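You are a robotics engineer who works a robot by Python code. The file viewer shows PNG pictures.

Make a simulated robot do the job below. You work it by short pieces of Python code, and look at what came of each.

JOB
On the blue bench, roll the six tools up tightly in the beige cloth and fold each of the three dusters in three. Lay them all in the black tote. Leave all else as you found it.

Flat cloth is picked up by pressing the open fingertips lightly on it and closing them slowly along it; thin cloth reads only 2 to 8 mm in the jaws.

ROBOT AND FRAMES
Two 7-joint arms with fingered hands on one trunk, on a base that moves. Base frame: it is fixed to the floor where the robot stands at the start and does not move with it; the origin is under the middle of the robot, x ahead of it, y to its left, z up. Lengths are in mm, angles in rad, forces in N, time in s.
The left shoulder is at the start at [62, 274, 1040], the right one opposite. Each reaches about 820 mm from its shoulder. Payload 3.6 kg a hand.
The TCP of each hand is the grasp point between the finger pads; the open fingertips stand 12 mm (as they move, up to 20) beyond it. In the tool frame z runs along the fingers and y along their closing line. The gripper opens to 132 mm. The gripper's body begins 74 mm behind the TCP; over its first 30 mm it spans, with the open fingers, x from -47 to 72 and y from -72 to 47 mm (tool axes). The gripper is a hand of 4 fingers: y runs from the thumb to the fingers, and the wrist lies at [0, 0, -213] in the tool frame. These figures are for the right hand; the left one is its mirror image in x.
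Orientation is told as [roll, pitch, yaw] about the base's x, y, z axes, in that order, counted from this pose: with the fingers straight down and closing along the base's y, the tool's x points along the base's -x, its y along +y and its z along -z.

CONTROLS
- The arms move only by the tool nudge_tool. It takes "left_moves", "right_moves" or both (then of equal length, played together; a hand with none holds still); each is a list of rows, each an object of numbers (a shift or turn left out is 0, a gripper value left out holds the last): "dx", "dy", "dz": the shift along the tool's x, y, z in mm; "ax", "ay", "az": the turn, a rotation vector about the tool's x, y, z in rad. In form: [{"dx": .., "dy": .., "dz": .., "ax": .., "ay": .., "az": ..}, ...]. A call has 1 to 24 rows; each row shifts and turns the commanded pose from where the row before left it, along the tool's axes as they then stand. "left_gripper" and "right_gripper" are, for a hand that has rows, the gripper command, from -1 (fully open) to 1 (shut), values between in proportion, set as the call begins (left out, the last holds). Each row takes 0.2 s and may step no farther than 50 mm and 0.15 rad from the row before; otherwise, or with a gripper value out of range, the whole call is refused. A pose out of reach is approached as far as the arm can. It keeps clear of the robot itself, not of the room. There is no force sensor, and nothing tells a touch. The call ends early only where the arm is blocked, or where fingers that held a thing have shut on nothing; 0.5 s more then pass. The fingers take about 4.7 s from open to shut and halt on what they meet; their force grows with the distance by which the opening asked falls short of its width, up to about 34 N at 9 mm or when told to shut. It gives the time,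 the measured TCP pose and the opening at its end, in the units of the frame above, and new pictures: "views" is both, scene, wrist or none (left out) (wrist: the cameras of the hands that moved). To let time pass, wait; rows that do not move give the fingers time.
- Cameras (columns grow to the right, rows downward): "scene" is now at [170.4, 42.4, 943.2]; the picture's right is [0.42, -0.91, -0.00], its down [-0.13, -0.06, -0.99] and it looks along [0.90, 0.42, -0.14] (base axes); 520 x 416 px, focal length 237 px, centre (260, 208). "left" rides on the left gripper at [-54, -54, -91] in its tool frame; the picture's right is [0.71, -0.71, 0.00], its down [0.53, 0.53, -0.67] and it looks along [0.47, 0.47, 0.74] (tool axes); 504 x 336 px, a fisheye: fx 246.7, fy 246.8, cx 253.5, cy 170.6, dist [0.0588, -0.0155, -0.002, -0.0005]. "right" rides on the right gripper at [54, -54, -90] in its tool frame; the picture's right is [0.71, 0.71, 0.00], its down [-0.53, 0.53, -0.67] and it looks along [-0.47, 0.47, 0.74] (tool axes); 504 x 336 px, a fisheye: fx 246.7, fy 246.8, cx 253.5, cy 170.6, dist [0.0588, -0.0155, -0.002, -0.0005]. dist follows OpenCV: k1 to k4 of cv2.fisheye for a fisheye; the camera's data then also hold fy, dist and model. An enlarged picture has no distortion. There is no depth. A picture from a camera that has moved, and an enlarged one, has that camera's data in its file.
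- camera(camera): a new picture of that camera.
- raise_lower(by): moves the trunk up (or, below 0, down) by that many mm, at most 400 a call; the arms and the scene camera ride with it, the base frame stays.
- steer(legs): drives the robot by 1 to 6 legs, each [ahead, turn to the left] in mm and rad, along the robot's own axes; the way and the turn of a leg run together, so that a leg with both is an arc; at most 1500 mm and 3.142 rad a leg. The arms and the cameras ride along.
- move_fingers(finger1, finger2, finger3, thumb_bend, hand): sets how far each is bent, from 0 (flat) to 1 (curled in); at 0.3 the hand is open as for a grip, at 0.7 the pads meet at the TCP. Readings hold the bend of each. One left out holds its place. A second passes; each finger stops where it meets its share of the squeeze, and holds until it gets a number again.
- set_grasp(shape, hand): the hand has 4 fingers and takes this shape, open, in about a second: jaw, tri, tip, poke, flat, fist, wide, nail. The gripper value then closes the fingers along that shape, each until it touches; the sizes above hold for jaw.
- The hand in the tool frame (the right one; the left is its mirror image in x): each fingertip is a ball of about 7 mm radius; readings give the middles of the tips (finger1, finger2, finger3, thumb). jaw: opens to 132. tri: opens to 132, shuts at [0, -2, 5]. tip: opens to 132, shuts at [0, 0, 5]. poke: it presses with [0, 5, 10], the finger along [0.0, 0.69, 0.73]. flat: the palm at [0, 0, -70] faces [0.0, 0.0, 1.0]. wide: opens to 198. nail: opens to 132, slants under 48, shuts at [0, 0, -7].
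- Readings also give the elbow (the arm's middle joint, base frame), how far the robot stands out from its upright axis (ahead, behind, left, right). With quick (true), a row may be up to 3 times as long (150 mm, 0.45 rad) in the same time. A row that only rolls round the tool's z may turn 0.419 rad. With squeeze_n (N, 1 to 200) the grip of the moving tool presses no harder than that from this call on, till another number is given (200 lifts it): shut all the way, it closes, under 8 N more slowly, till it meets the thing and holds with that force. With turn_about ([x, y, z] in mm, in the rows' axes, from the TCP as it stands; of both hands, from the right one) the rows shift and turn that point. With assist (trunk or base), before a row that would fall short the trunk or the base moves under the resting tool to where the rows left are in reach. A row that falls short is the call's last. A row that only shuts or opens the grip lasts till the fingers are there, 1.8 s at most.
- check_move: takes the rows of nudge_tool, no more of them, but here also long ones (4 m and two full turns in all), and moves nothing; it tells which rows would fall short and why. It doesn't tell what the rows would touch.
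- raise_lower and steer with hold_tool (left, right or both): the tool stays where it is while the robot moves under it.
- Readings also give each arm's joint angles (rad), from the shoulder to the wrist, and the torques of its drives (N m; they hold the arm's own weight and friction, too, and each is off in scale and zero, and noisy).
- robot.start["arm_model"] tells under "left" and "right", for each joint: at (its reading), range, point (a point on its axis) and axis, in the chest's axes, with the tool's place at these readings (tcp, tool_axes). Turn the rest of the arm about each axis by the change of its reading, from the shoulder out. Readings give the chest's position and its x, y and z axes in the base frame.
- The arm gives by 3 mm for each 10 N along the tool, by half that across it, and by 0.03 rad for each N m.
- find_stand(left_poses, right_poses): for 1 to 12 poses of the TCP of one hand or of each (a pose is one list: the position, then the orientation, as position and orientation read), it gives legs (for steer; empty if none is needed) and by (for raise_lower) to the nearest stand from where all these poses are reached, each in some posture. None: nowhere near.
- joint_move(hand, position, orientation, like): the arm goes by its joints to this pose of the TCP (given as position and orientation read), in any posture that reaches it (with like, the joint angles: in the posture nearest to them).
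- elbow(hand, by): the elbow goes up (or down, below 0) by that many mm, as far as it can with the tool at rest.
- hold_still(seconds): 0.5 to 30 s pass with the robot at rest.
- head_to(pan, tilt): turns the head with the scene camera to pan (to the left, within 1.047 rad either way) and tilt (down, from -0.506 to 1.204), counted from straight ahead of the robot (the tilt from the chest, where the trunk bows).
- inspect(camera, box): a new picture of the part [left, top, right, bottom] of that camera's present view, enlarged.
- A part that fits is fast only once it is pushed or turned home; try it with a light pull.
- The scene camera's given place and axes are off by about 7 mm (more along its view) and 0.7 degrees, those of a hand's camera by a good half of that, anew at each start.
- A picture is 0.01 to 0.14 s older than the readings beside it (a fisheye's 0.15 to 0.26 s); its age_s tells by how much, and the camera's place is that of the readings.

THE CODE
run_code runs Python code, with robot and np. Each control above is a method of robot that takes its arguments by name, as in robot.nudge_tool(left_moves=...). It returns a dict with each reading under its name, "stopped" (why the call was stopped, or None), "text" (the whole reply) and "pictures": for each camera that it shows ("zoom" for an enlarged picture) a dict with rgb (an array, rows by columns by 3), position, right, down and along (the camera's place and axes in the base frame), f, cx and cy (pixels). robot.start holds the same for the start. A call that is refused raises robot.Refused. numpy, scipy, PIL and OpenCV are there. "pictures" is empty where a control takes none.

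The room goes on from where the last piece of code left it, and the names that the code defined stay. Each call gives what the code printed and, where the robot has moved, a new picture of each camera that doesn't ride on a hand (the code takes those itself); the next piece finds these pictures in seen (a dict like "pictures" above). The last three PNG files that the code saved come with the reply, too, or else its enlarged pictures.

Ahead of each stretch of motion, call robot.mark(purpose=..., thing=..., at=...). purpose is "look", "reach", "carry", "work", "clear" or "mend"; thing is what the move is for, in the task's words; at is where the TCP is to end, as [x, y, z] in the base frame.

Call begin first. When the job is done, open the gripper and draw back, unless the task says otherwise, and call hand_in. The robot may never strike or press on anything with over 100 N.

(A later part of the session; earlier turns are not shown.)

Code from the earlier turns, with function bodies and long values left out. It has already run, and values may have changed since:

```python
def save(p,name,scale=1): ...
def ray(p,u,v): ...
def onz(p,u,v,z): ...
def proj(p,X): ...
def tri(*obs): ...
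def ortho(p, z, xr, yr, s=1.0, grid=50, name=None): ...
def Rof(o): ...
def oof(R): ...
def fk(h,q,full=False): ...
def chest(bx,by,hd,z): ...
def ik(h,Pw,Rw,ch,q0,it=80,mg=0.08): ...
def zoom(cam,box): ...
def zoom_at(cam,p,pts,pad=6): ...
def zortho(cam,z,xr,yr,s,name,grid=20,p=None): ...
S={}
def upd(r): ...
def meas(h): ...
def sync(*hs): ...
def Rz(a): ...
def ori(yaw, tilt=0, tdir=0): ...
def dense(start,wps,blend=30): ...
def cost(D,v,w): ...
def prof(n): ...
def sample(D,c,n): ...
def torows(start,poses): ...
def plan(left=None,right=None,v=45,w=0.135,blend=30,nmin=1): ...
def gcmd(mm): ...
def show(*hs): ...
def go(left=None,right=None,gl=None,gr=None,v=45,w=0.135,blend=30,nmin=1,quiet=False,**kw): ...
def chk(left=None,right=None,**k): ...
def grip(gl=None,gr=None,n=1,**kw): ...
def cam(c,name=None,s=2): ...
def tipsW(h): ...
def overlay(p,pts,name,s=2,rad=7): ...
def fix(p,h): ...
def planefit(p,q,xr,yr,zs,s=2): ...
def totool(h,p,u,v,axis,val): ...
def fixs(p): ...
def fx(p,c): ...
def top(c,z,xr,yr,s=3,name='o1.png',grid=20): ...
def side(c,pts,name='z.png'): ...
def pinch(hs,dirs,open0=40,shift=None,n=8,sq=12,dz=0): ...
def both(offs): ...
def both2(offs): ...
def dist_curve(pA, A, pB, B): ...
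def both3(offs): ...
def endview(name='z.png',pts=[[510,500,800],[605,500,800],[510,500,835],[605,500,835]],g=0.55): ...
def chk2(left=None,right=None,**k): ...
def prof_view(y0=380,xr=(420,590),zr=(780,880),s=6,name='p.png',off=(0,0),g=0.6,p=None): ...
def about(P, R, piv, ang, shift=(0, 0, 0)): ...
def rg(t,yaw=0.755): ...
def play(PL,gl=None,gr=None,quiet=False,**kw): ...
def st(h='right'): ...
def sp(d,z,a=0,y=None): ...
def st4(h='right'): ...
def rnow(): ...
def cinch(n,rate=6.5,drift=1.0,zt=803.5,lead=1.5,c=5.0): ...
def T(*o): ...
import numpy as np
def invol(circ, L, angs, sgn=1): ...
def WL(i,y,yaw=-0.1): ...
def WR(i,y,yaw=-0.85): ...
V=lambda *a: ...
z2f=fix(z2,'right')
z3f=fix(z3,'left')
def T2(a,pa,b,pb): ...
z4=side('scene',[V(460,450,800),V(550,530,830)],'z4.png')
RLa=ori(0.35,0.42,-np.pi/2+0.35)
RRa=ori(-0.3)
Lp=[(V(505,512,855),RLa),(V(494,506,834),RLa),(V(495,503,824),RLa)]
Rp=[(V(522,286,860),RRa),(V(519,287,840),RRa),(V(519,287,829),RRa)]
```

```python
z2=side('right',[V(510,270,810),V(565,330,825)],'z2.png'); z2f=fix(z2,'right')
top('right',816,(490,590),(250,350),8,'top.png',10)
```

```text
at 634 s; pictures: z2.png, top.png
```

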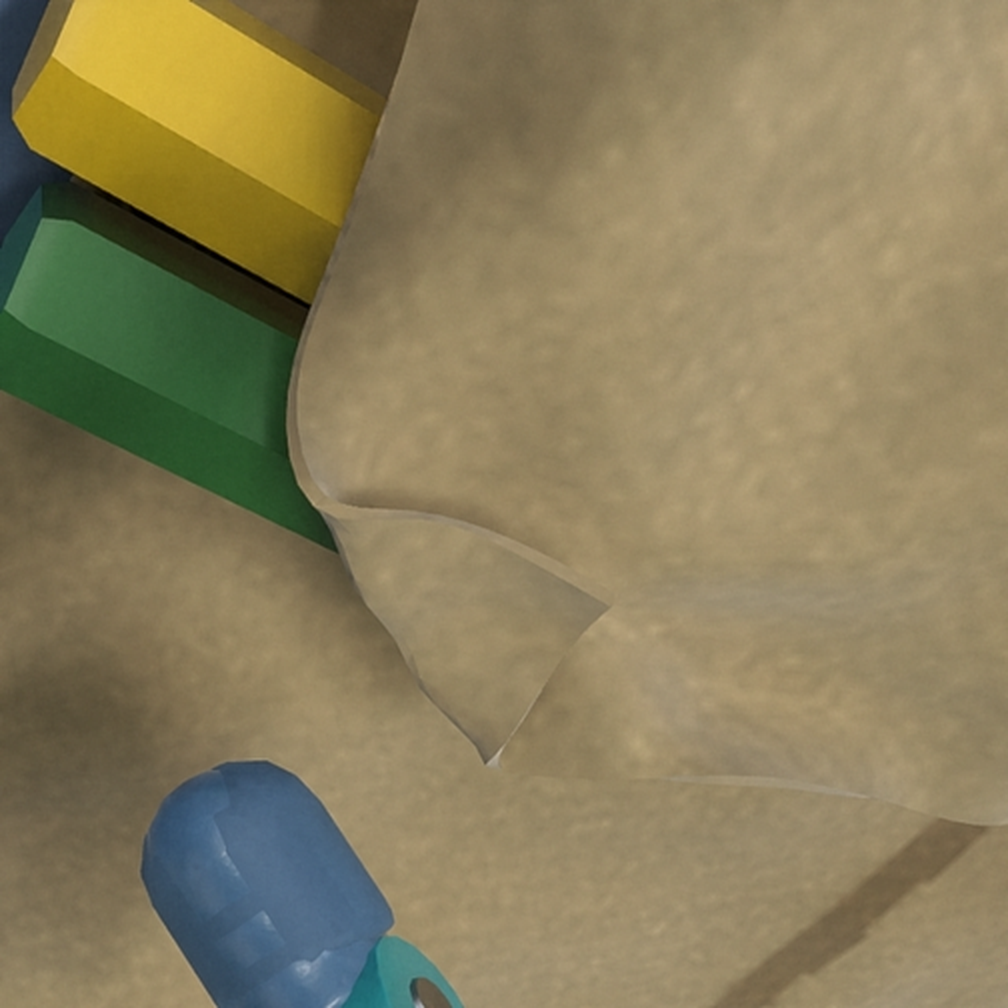

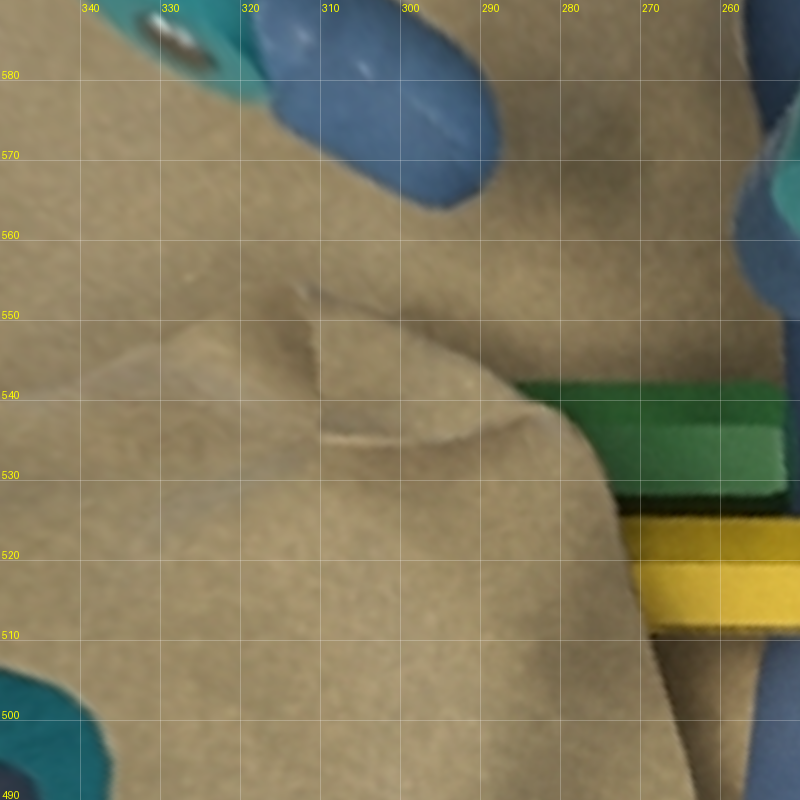

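```python
RRb=ori(0.3,0.42,np.pi/2+0.3)
Rp=[(V(553,290,836),ori(0.1,0.3,np.pi/2+0.1)),(V(550,296,824),RRb),(V(549,300,820),RRb)]
print(chk2(None,Rp))
robot.mark(purpose='mend',thing='beige cloth',at=[549,300,820])
go(right=Rp,v=20,blend=8)
show(); print(tipsW('right'), S['left_bend'])
pr=cam('right','r.png')
z1=side('scene',[V(470,260,800),V(560,350,840)],'z1.png')
```

```text
every row is in reach
right [548.7 299.4 819.4] err [-0.3 -0.6 -0.6] ori [0.422, 0.002, 0.295] w 24.6 q [ 1.06  0.6  -1.37  1.59  1.41 -0.96 -0.59]
left [494.6 503.4 828.3] err [0.6 0.4 0.3] ori [-0.422, 0.0, 0.353] w 0.0 q [ 0.9   0.97 -1.31  1.93 -1.91  0.88 -0.25]
right [548.7 299.4 819.4] err [-0.3 -0.6 -0.6] ori [0.422, 0.002, 0.295] w 24.6 q [ 1.06  0.6  -1.37  1.59  1.41 -0.96 -0.59]
[[458.03  268.344 828.281]
 [543.166 318.665 822.369]
 [637.822 323.961 825.806]
 [553.749 284.077 807.225]] [0.27, 0.67, 0.28, 0.7]
at 636 s; pictures: scene, r.png, z1.png
```

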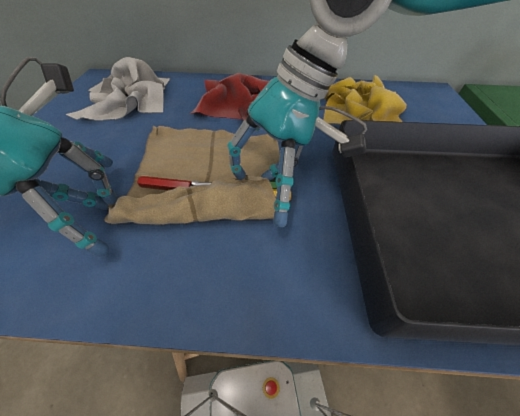

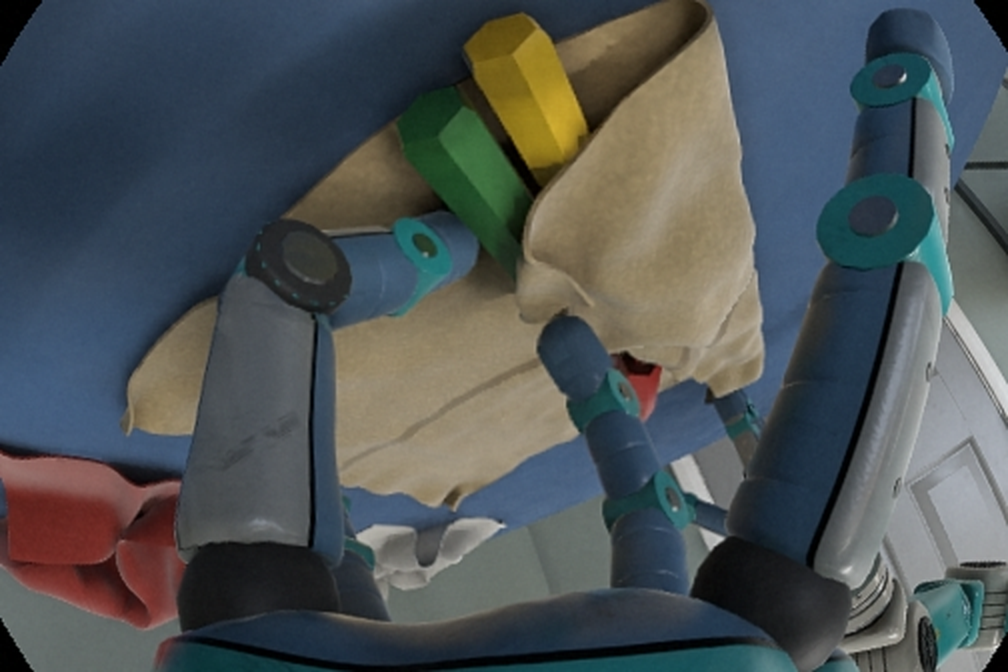

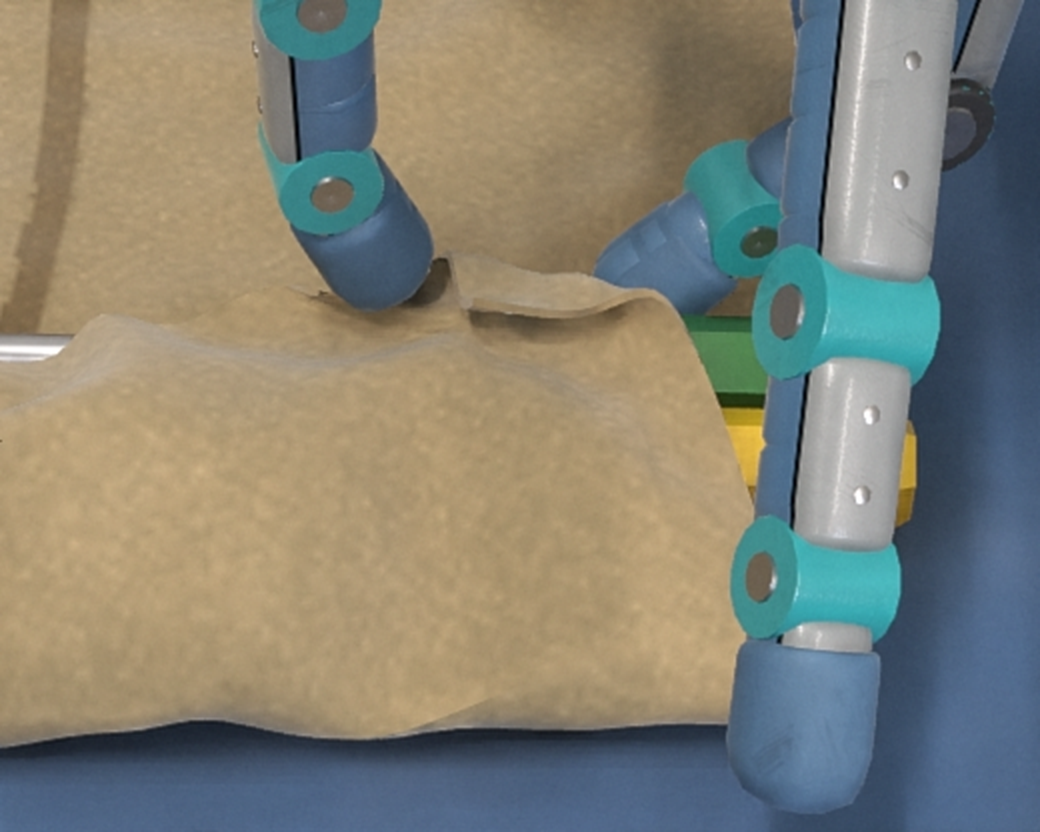

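```python
go(right=[V(548,301,821),V(547,301,823)],gr=0,v=1.0,squeeze_n=12,blend=0)
grip(gr=0,n=3)
go(right=[V(540,297,838)],v=15)
show(); print(S['right_bend'], S['left_bend'])
pr=cam('right','r.png')
z1=side('scene',[V(470,260,800),V(560,350,840)],'z1.png')
```

```text
right [546.7 300.5 822.3] err [-0.3 -0.5 -0.7] ori [0.422, 0.002, 0.293] w 0.0 q [ 1.06  0.6  -1.36  1.6   1.4  -0.97 -0.57]
right [546.6 300.5 822.2] err [-0.4 -0.5 -0.8] ori [0.422, 0.002, 0.293] w 0.0 q [ 1.06  0.6  -1.36  1.6   1.4  -0.97 -0.57]
right [540.2 296.6 837.4] err [ 0.2 -0.4 -0.6] ori [0.422, 0.002, 0.293] w 0.0 q [ 1.07  0.63 -1.36  1.67  1.4  -0.98 -0.53]
left [494.6 503.3 828.2] err [0.6 0.3 0.2] ori [-0.422, 0.0, 0.353] w 0.0 q [ 0.9   0.97 -1.31  1.93 -1.91  0.88 -0.25]
right [540.2 296.6 837.4] err [ 0.2 -0.4 -0.6] ori [0.422, 0.002, 0.293] w 0.0 q [ 1.07  0.63 -1.36  1.67  1.4  -0.98 -0.53]
[0.18, 0.68, 0.27, 0.7] [0.27, 0.67, 0.28, 0.7]
at 642 s; pictures: scene, r.png, z1.png
```

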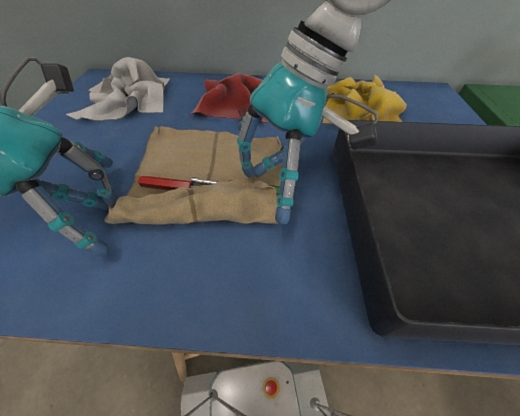

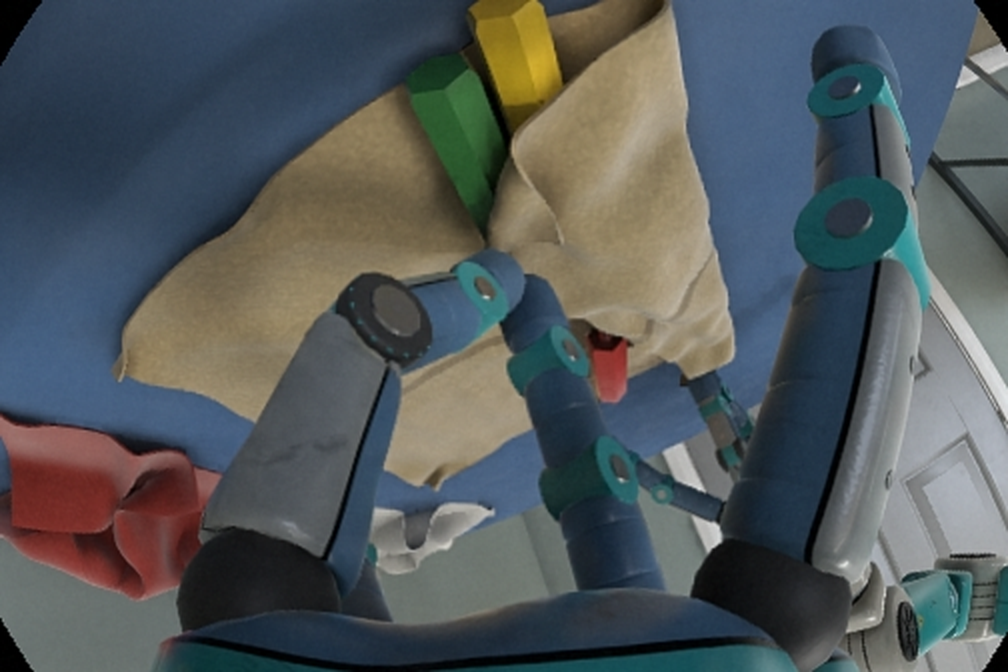

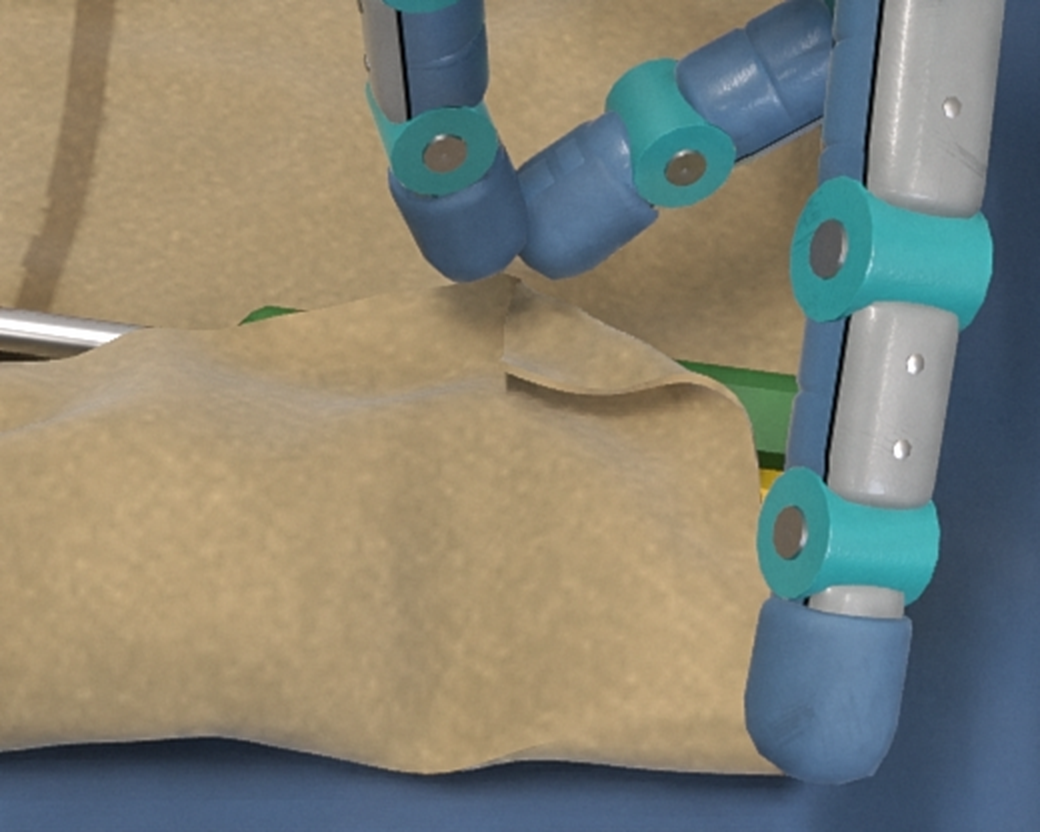

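```python
top('right',812,(450,570),(230,350),7,'top.png',10)
z2=side('right',[V(465,250,795),V(545,310,825)],'z2.png'); z2f=fix(z2,'right')
```

```text
at 642 s; pictures: top.png, z2.png
```

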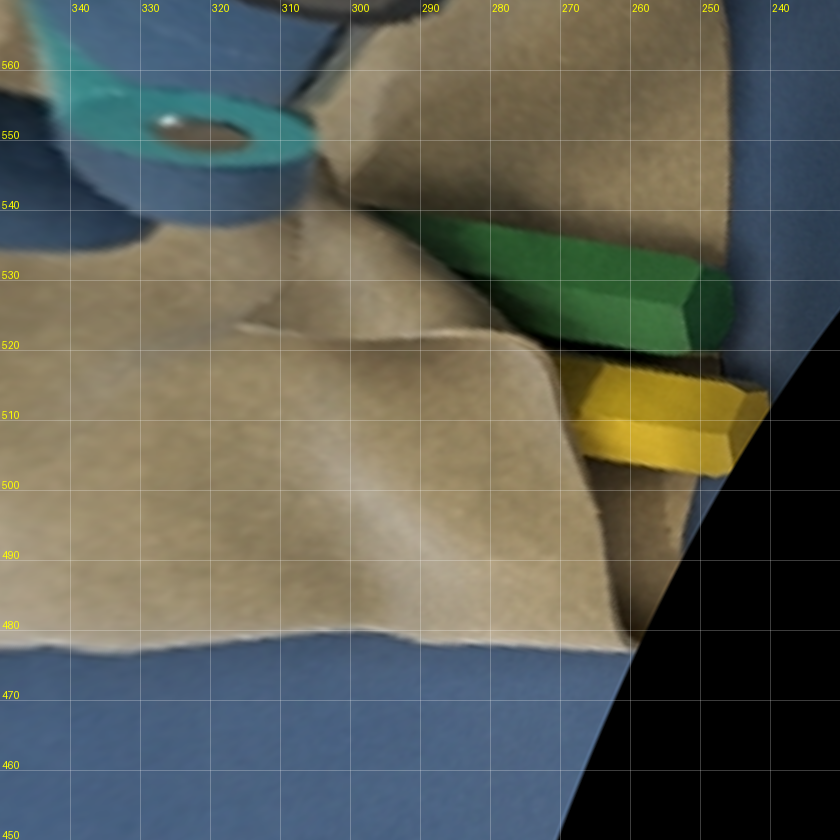

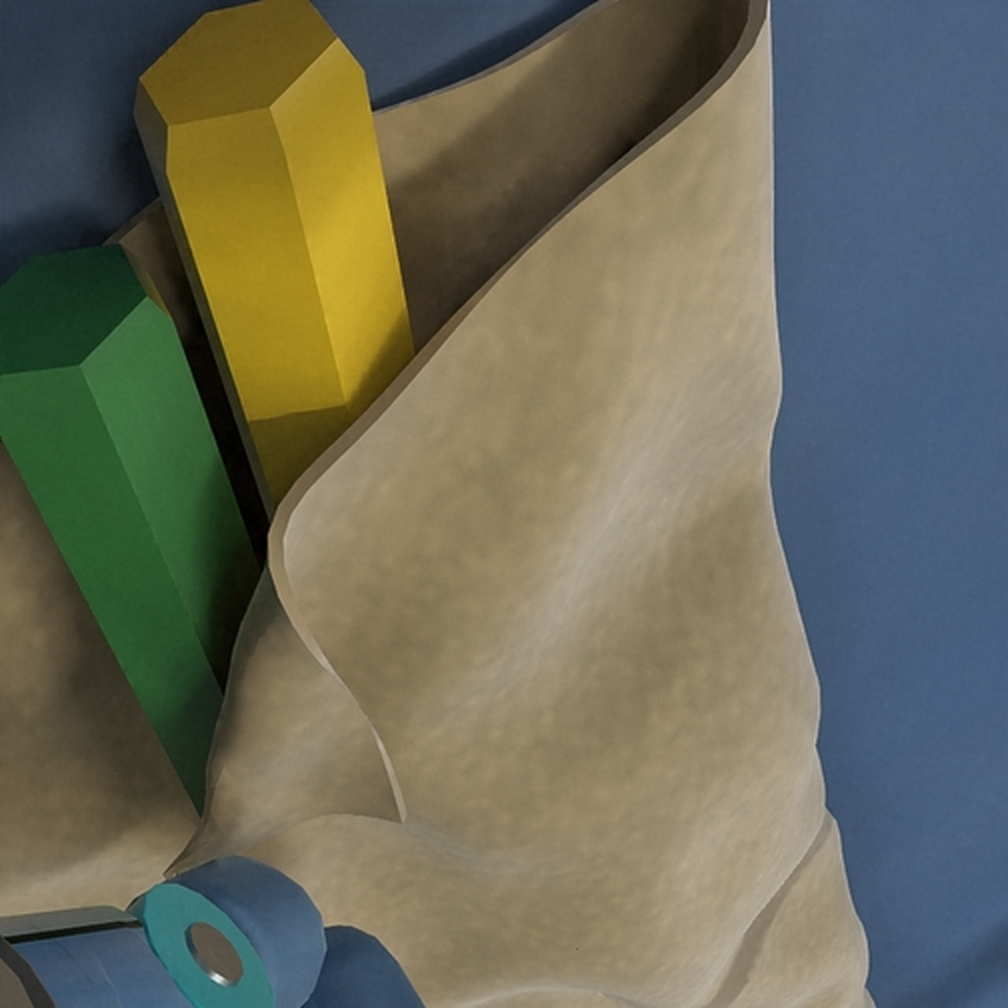

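```python
RRb=ori(0.0,0.42,np.pi/2)
robot.mark(purpose='mend',thing='beige cloth',at=[491,276,820])
grip(gr=28,n=2)
go(right=[(V(505,275,843),ori(0.1,0.42,np.pi/2+0.1)),(V(491,268,830),RRb),(V(491,268,821),RRb),(V(491,275,820),RRb)],v=20,blend=6)
show(); print(tipsW('right'))
pr=cam('right','r.png')
z1=side('scene',[V(470,240,800),V(560,330,840)],'z1.png')
```

```text
right [540.  296.8 837.2] err [ 0.  -0.2 -0.8] ori [0.424, 0.002, 0.293] w 29.4 q [ 1.07  0.63 -1.36  1.67  1.4  -0.98 -0.53]
right [490.7 274.1 819. ] err [-0.3 -0.9 -1. ] ori [0.419, 0.002, 0.0] w 28.4 q [ 0.94  0.71 -1.38  1.95  1.02 -0.98  0.04]
left [494.6 503.5 828.2] err [0.6 0.5 0.2] ori [-0.422, 0.0, 0.353] w 0.0 q [ 0.9   0.97 -1.31  1.93 -1.91  0.88 -0.25]
right [490.7 274.1 819. ] err [-0.3 -0.9 -1. ] ori [0.419, 0.002, 0.0] w 28.4 q [ 0.94  0.71 -1.38  1.95  1.02 -0.98  0.04]
[[394.415 270.591 826.825]
 [490.209 294.809 823.627]
 [588.019 269.595 828.184]
 [490.373 256.179 805.655]]
at 645 s; pictures: scene, r.png, z1.png
```

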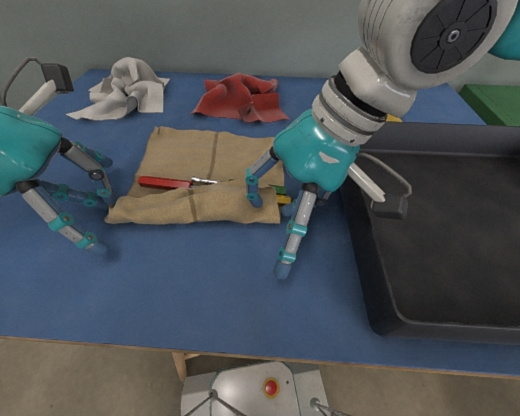

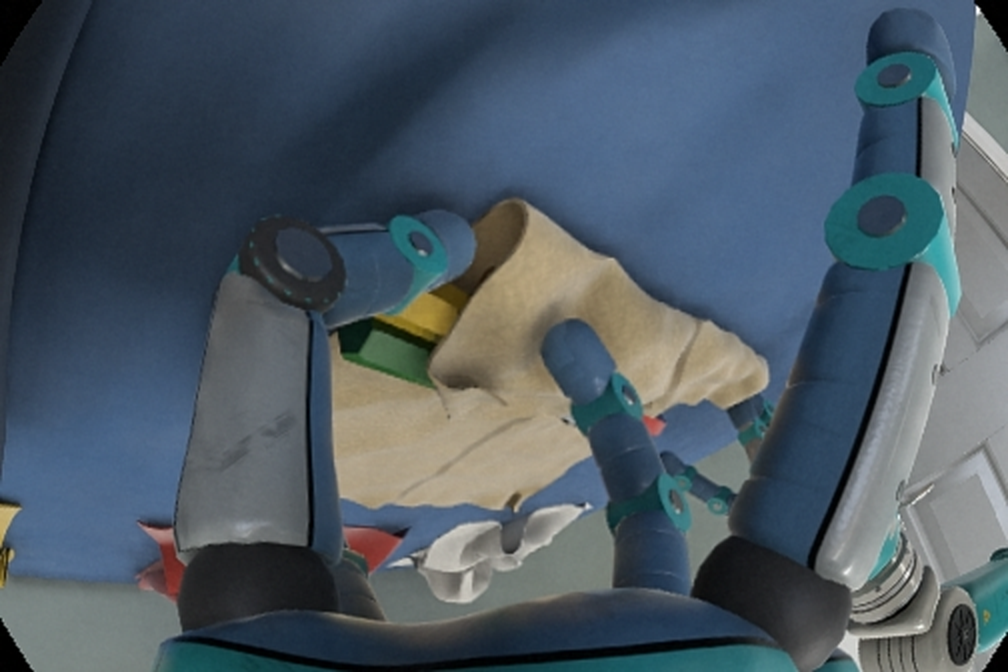

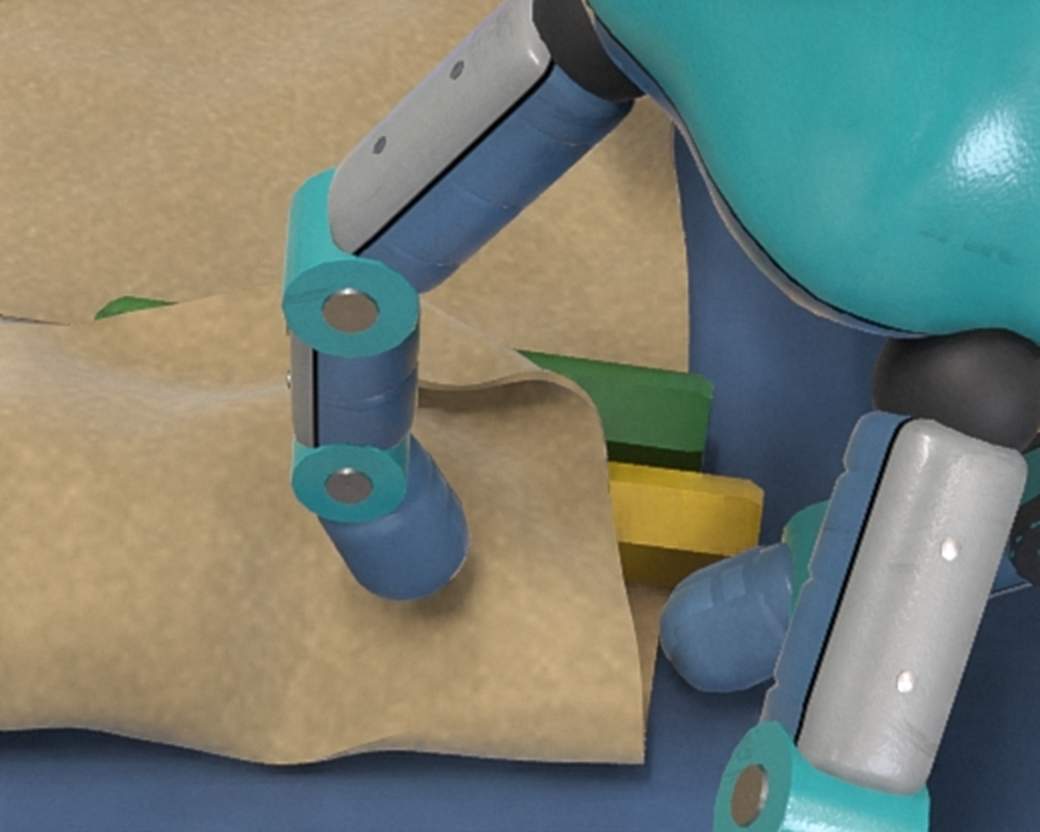

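```python
go(right=[V(491,281,821)],v=6)
grip(gr=0,n=6,squeeze_n=12)
go(right=[V(486,278,836)],v=10)
show(); print(S['right_bend'], S['left_bend'])
pr=cam('right','r.png')
z1=side('scene',[V(470,240,800),V(560,330,840)],'z1.png')
```

```text
right [490.4 280.8 820. ] err [-0.6 -0.2 -1. ] ori [0.419, 0.002, 0.002] w 28.4 q [ 0.95  0.69 -1.38  1.94  1.02 -0.98  0.04]
right [490.4 280.4 820.8] err [-0.6 -0.6 -0.2] ori [0.421, 0.0, 0.002] w 0.0 q [ 0.95  0.69 -1.38  1.94  1.02 -0.98  0.04]
right [485.3 277.7 835.2] err [-0.7 -0.3 -0.8] ori [0.421, 0.002, 0.0] w 0.0 q [ 0.96  0.71 -1.37  1.99  1.02 -1.01  0.07]
left [494.6 503.4 828.2] err [0.6 0.4 0.2] ori [-0.422, 0.0, 0.353] w 0.0 q [ 0.9   0.97 -1.31  1.93 -1.91  0.88 -0.25]
right [485.3 277.7 835.2] err [-0.7 -0.3 -0.8] ori [0.421, 0.002, 0.0] w 0.0 q [ 0.96  0.71 -1.37  1.99  1.02 -1.01  0.07]
[0.21, 0.66, 0.23, 0.7] [0.27, 0.67, 0.28, 0.7]
at 650 s; pictures: scene, r.png, z1.png
```

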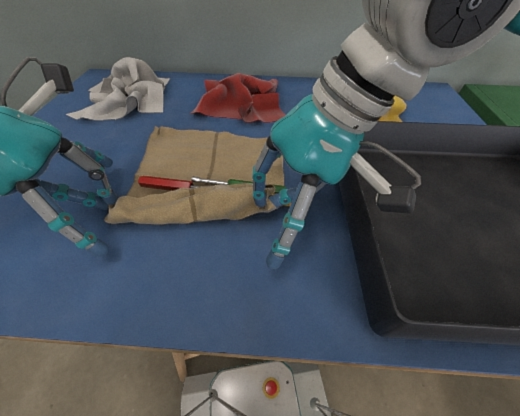

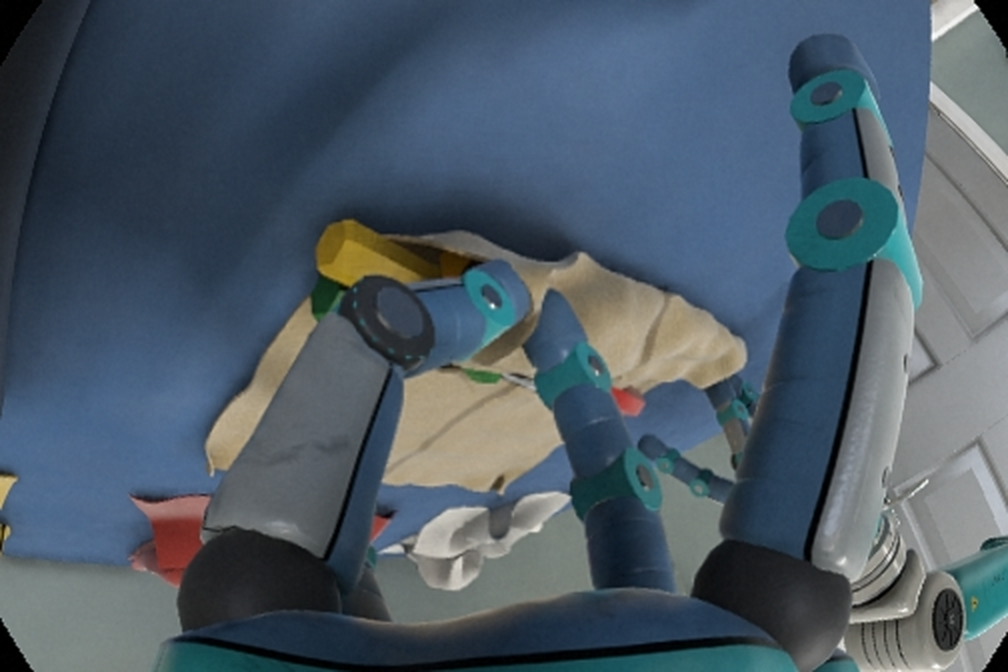

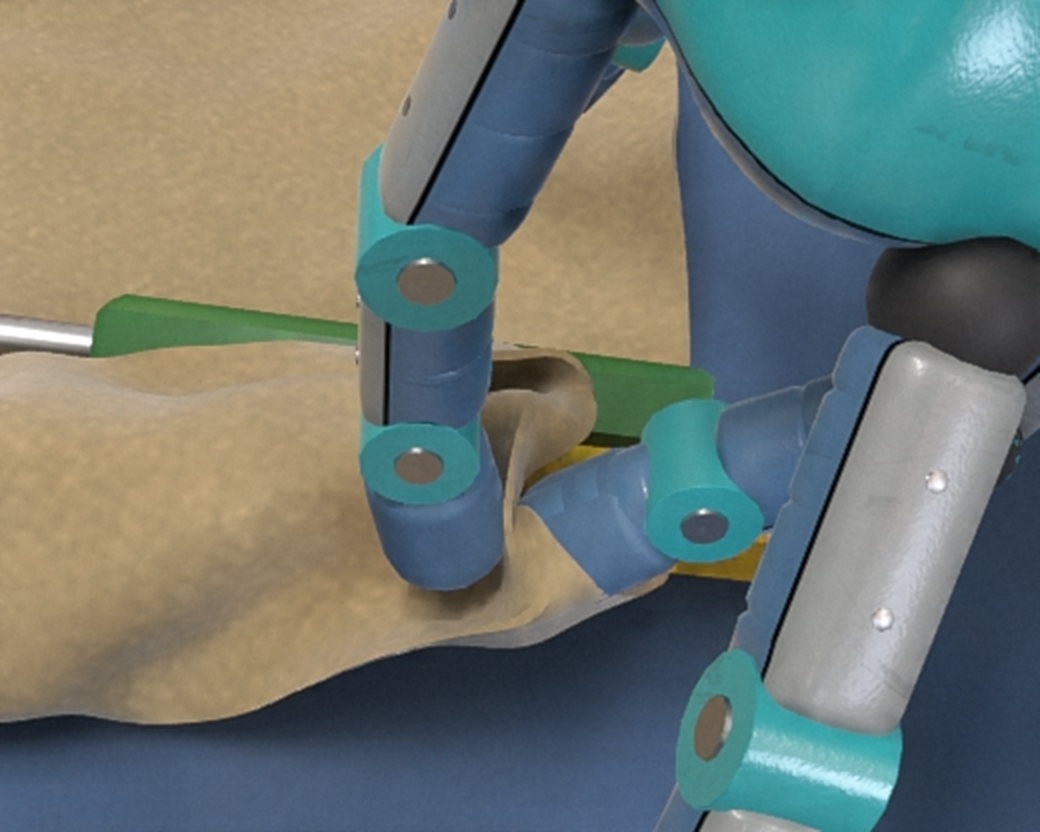

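```python
robot.mark(purpose='mend',thing='beige cloth',at=[395,503,826])
Lp=[(V(468,503,860),ori(0.2,0.3,-np.pi/2+0.2)),(V(425,503,850),ori(0.0,0.15,-np.pi/2)),(V(398,503,832),ori(-0.1))]
Rp=[(V(474,274,846),ori(0.0,0.3,np.pi/2)),(V(455,270,842),ori(0.0,0.15,np.pi/2)),(V(440,268,832),ori(0.0))]
print(chk2(Lp,Rp))
go(left=Lp,right=Rp,v=18)
show(); print(S['right_bend'], S['left_bend'])
p=cam('scene','sc.png'); pl=cam('left','l.png'); pr=cam('right','r.png')
```

```text
every row is in reach
left [398.5 503.1 832.9] err [0.5 0.1 0.9] ori [-0.002, -0.002, -0.096] w 0.0 q [ 1.05  0.87 -1.51  2.19 -2.08  1.34 -0.22]
right [439.1 268.1 831.5] err [-0.9  0.1 -0.5] ori [-0.005, 0.002, -0.005] w 0.0 q [ 1.12  0.48 -1.48  1.96  1.1  -1.45  0.31]
left [398.5 503.1 832.9] err [0.5 0.1 0.9] ori [-0.002, -0.002, -0.096] w 0.0 q [ 1.05  0.87 -1.51  2.19 -2.08  1.34 -0.22]
right [439.1 268.1 831.5] err [-0.9  0.1 -0.5] ori [-0.005, 0.002, -0.005] w 0.0 q [ 1.12  0.48 -1.48  1.96  1.1  -1.45  0.31]
[0.27, 0.66, 0.28, 0.7] [0.27, 0.67, 0.28, 0.7]
at 652 s; pictures: scene, sc.png, l.png, r.png
```

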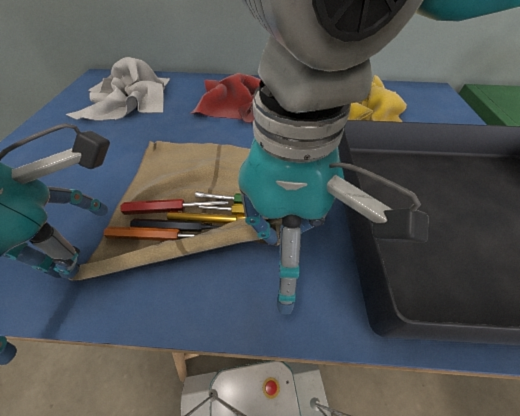

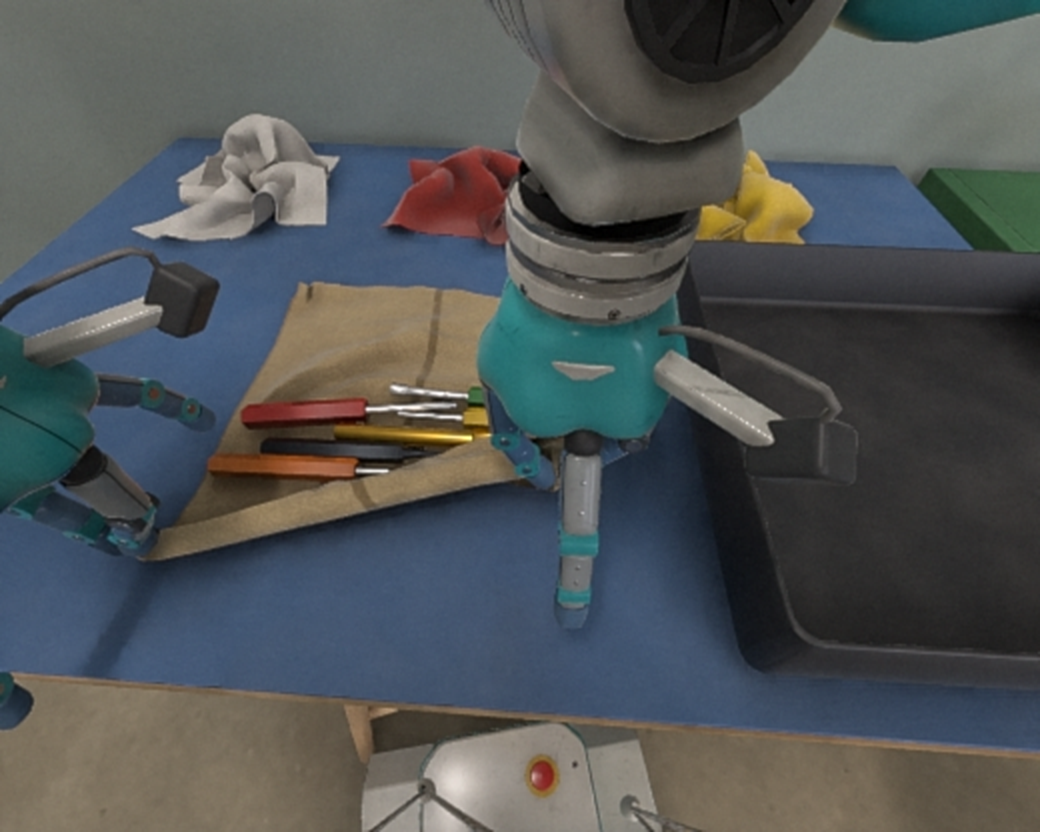

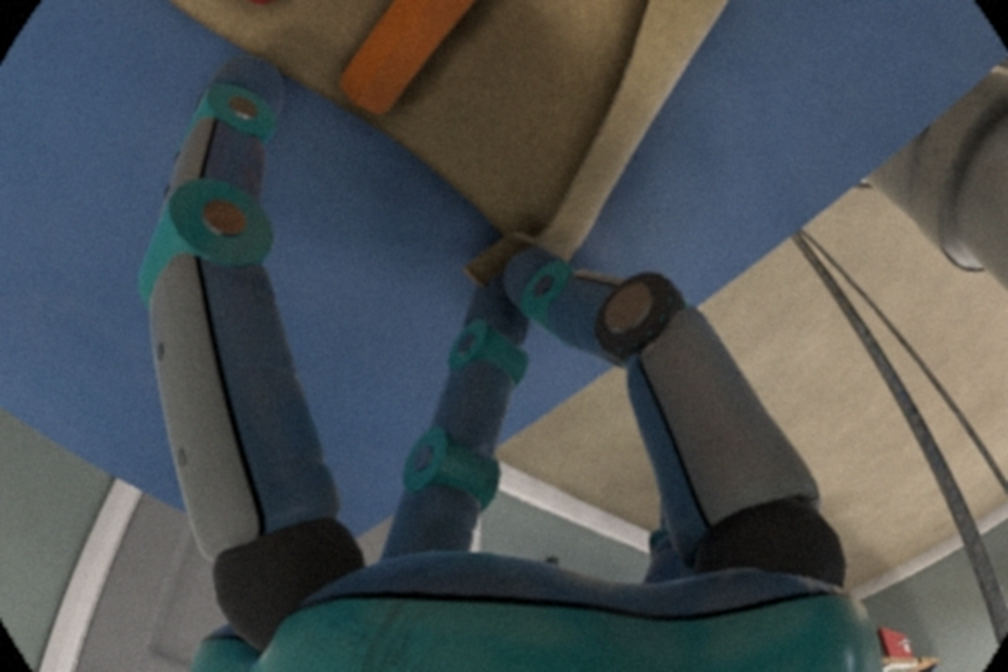

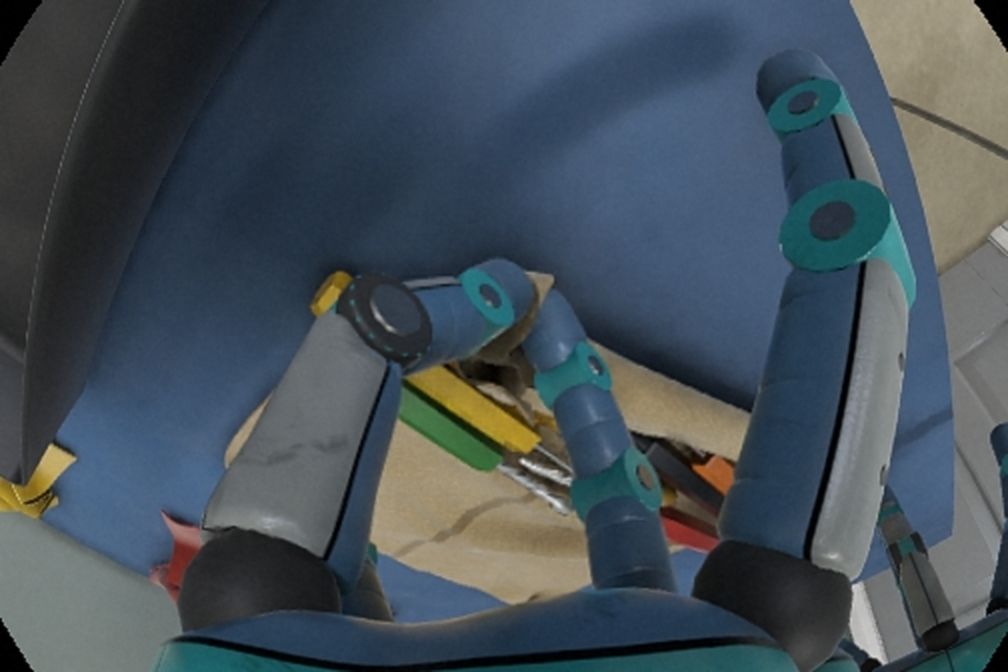

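```python
go(left=[V(392,505,822)],right=[V(432,267,817)],v=10)
grip(gr=30,n=3)
go(right=[V(425,264,830),(V(420,262,880),ori(-0.2))],v=25)
show()
p=cam('scene','sc.png'); pr=cam('right','r.png')
top('right',800,(390,560),(220,400),5,'top.png',20)
```

```text
left [392.9 504.2 822. ] err [ 0.9 -0.8  0. ] ori [-0.003, -0.002, -0.095] w 0.0 q [ 1.03  0.86 -1.53  2.19 -2.12  1.32 -0.22]
right [432.2 266.9 818. ] err [ 0.2 -0.1  1. ] ori [-0.002, -0.007, -0.004] w 0.0 q [ 1.09  0.47 -1.51  1.96  1.05 -1.44  0.33]
right [431.3 266.  816.6] err [-0.7 -1.  -0.4] ori [-0.003, 0.002, -0.005] w 31.6 q [ 1.09  0.47 -1.51  1.95  1.06 -1.43  0.32]
right [420.2 262.1 879. ] err [ 0.2  0.1 -1. ] ori [0.0, -0.002, -0.202] w 31.2 q [ 1.14  0.5  -1.39  2.11  1.15 -1.57  0.6 ]
left [392.6 504.5 822.3] err [ 0.6 -0.5  0.3] ori [-0.003, -0.002, -0.095] w 0.0 q [ 1.03  0.86 -1.53  2.19 -2.12  1.33 -0.22]
right [420.2 262.1 879. ] err [ 0.2  0.1 -1. ] ori [0.0, -0.002, -0.202] w 31.2 q [ 1.14  0.5  -1.39  2.11  1.15 -1.57  0.6 ]
at 656 s; pictures: scene, sc.png, r.png, top.png
```

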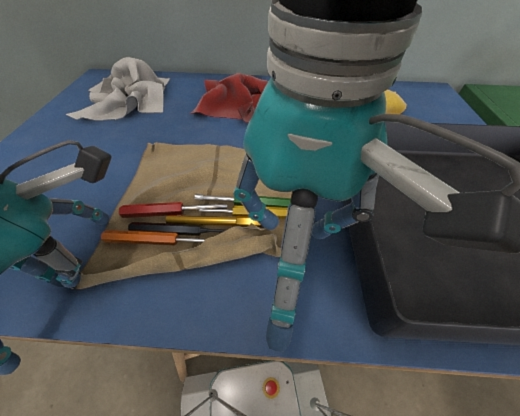

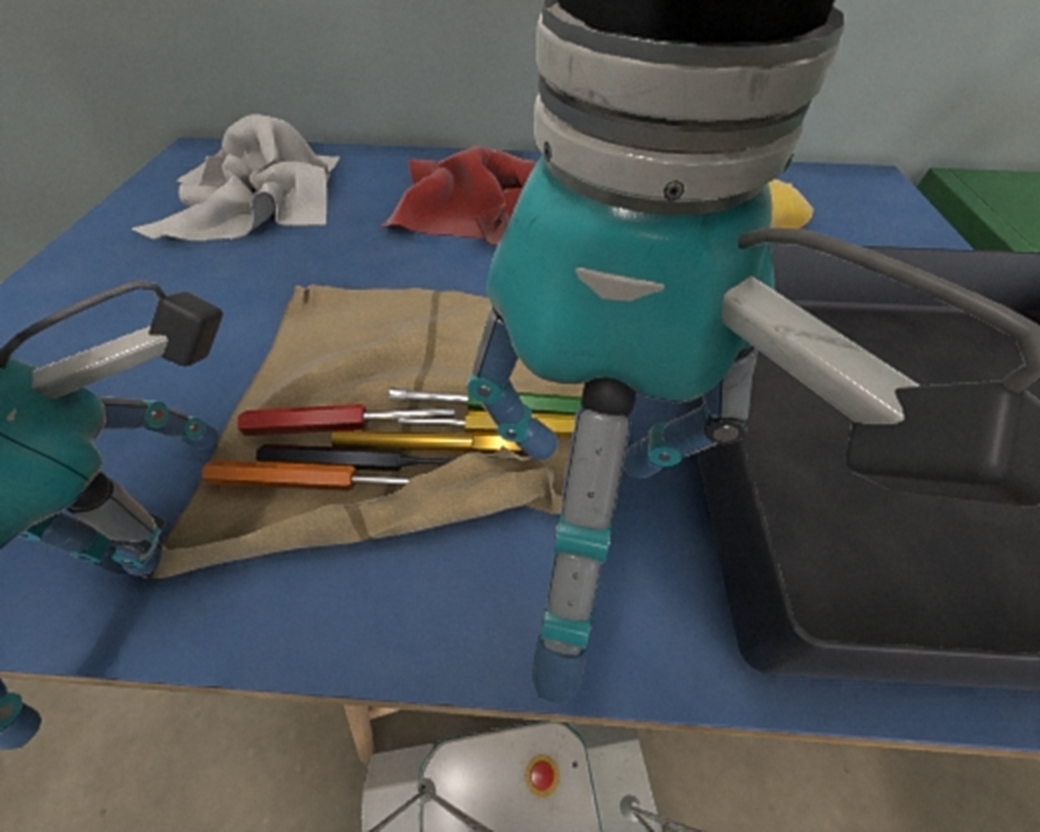

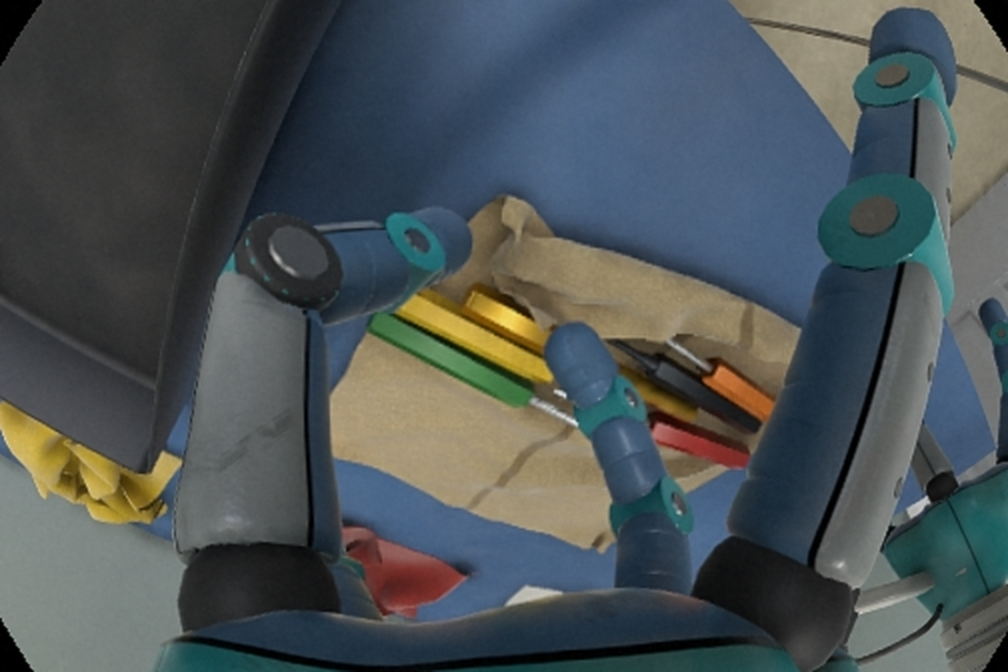

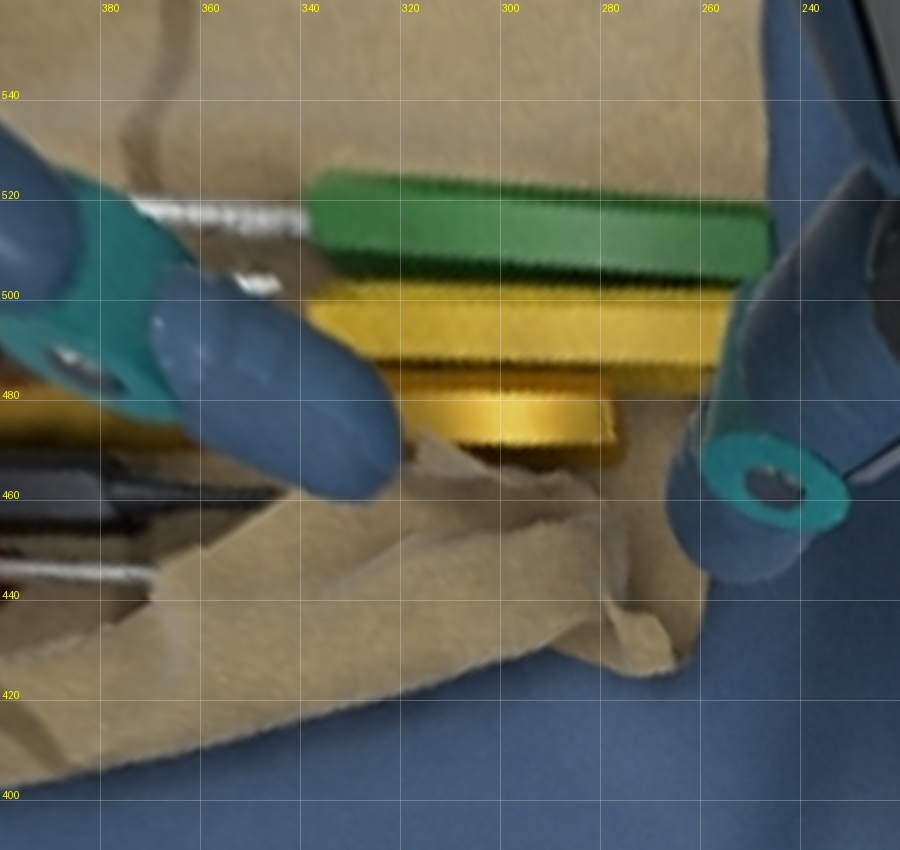

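```python
z2=side('right',[V(415,255,795),V(480,350,820)],'z2.png'); z2f=fix(z2,'right')
z1=side('scene',[V(415,265,795),V(480,370,820)],'z1.png')
```

```text
at 656 s; pictures: z2.png, z1.png
```

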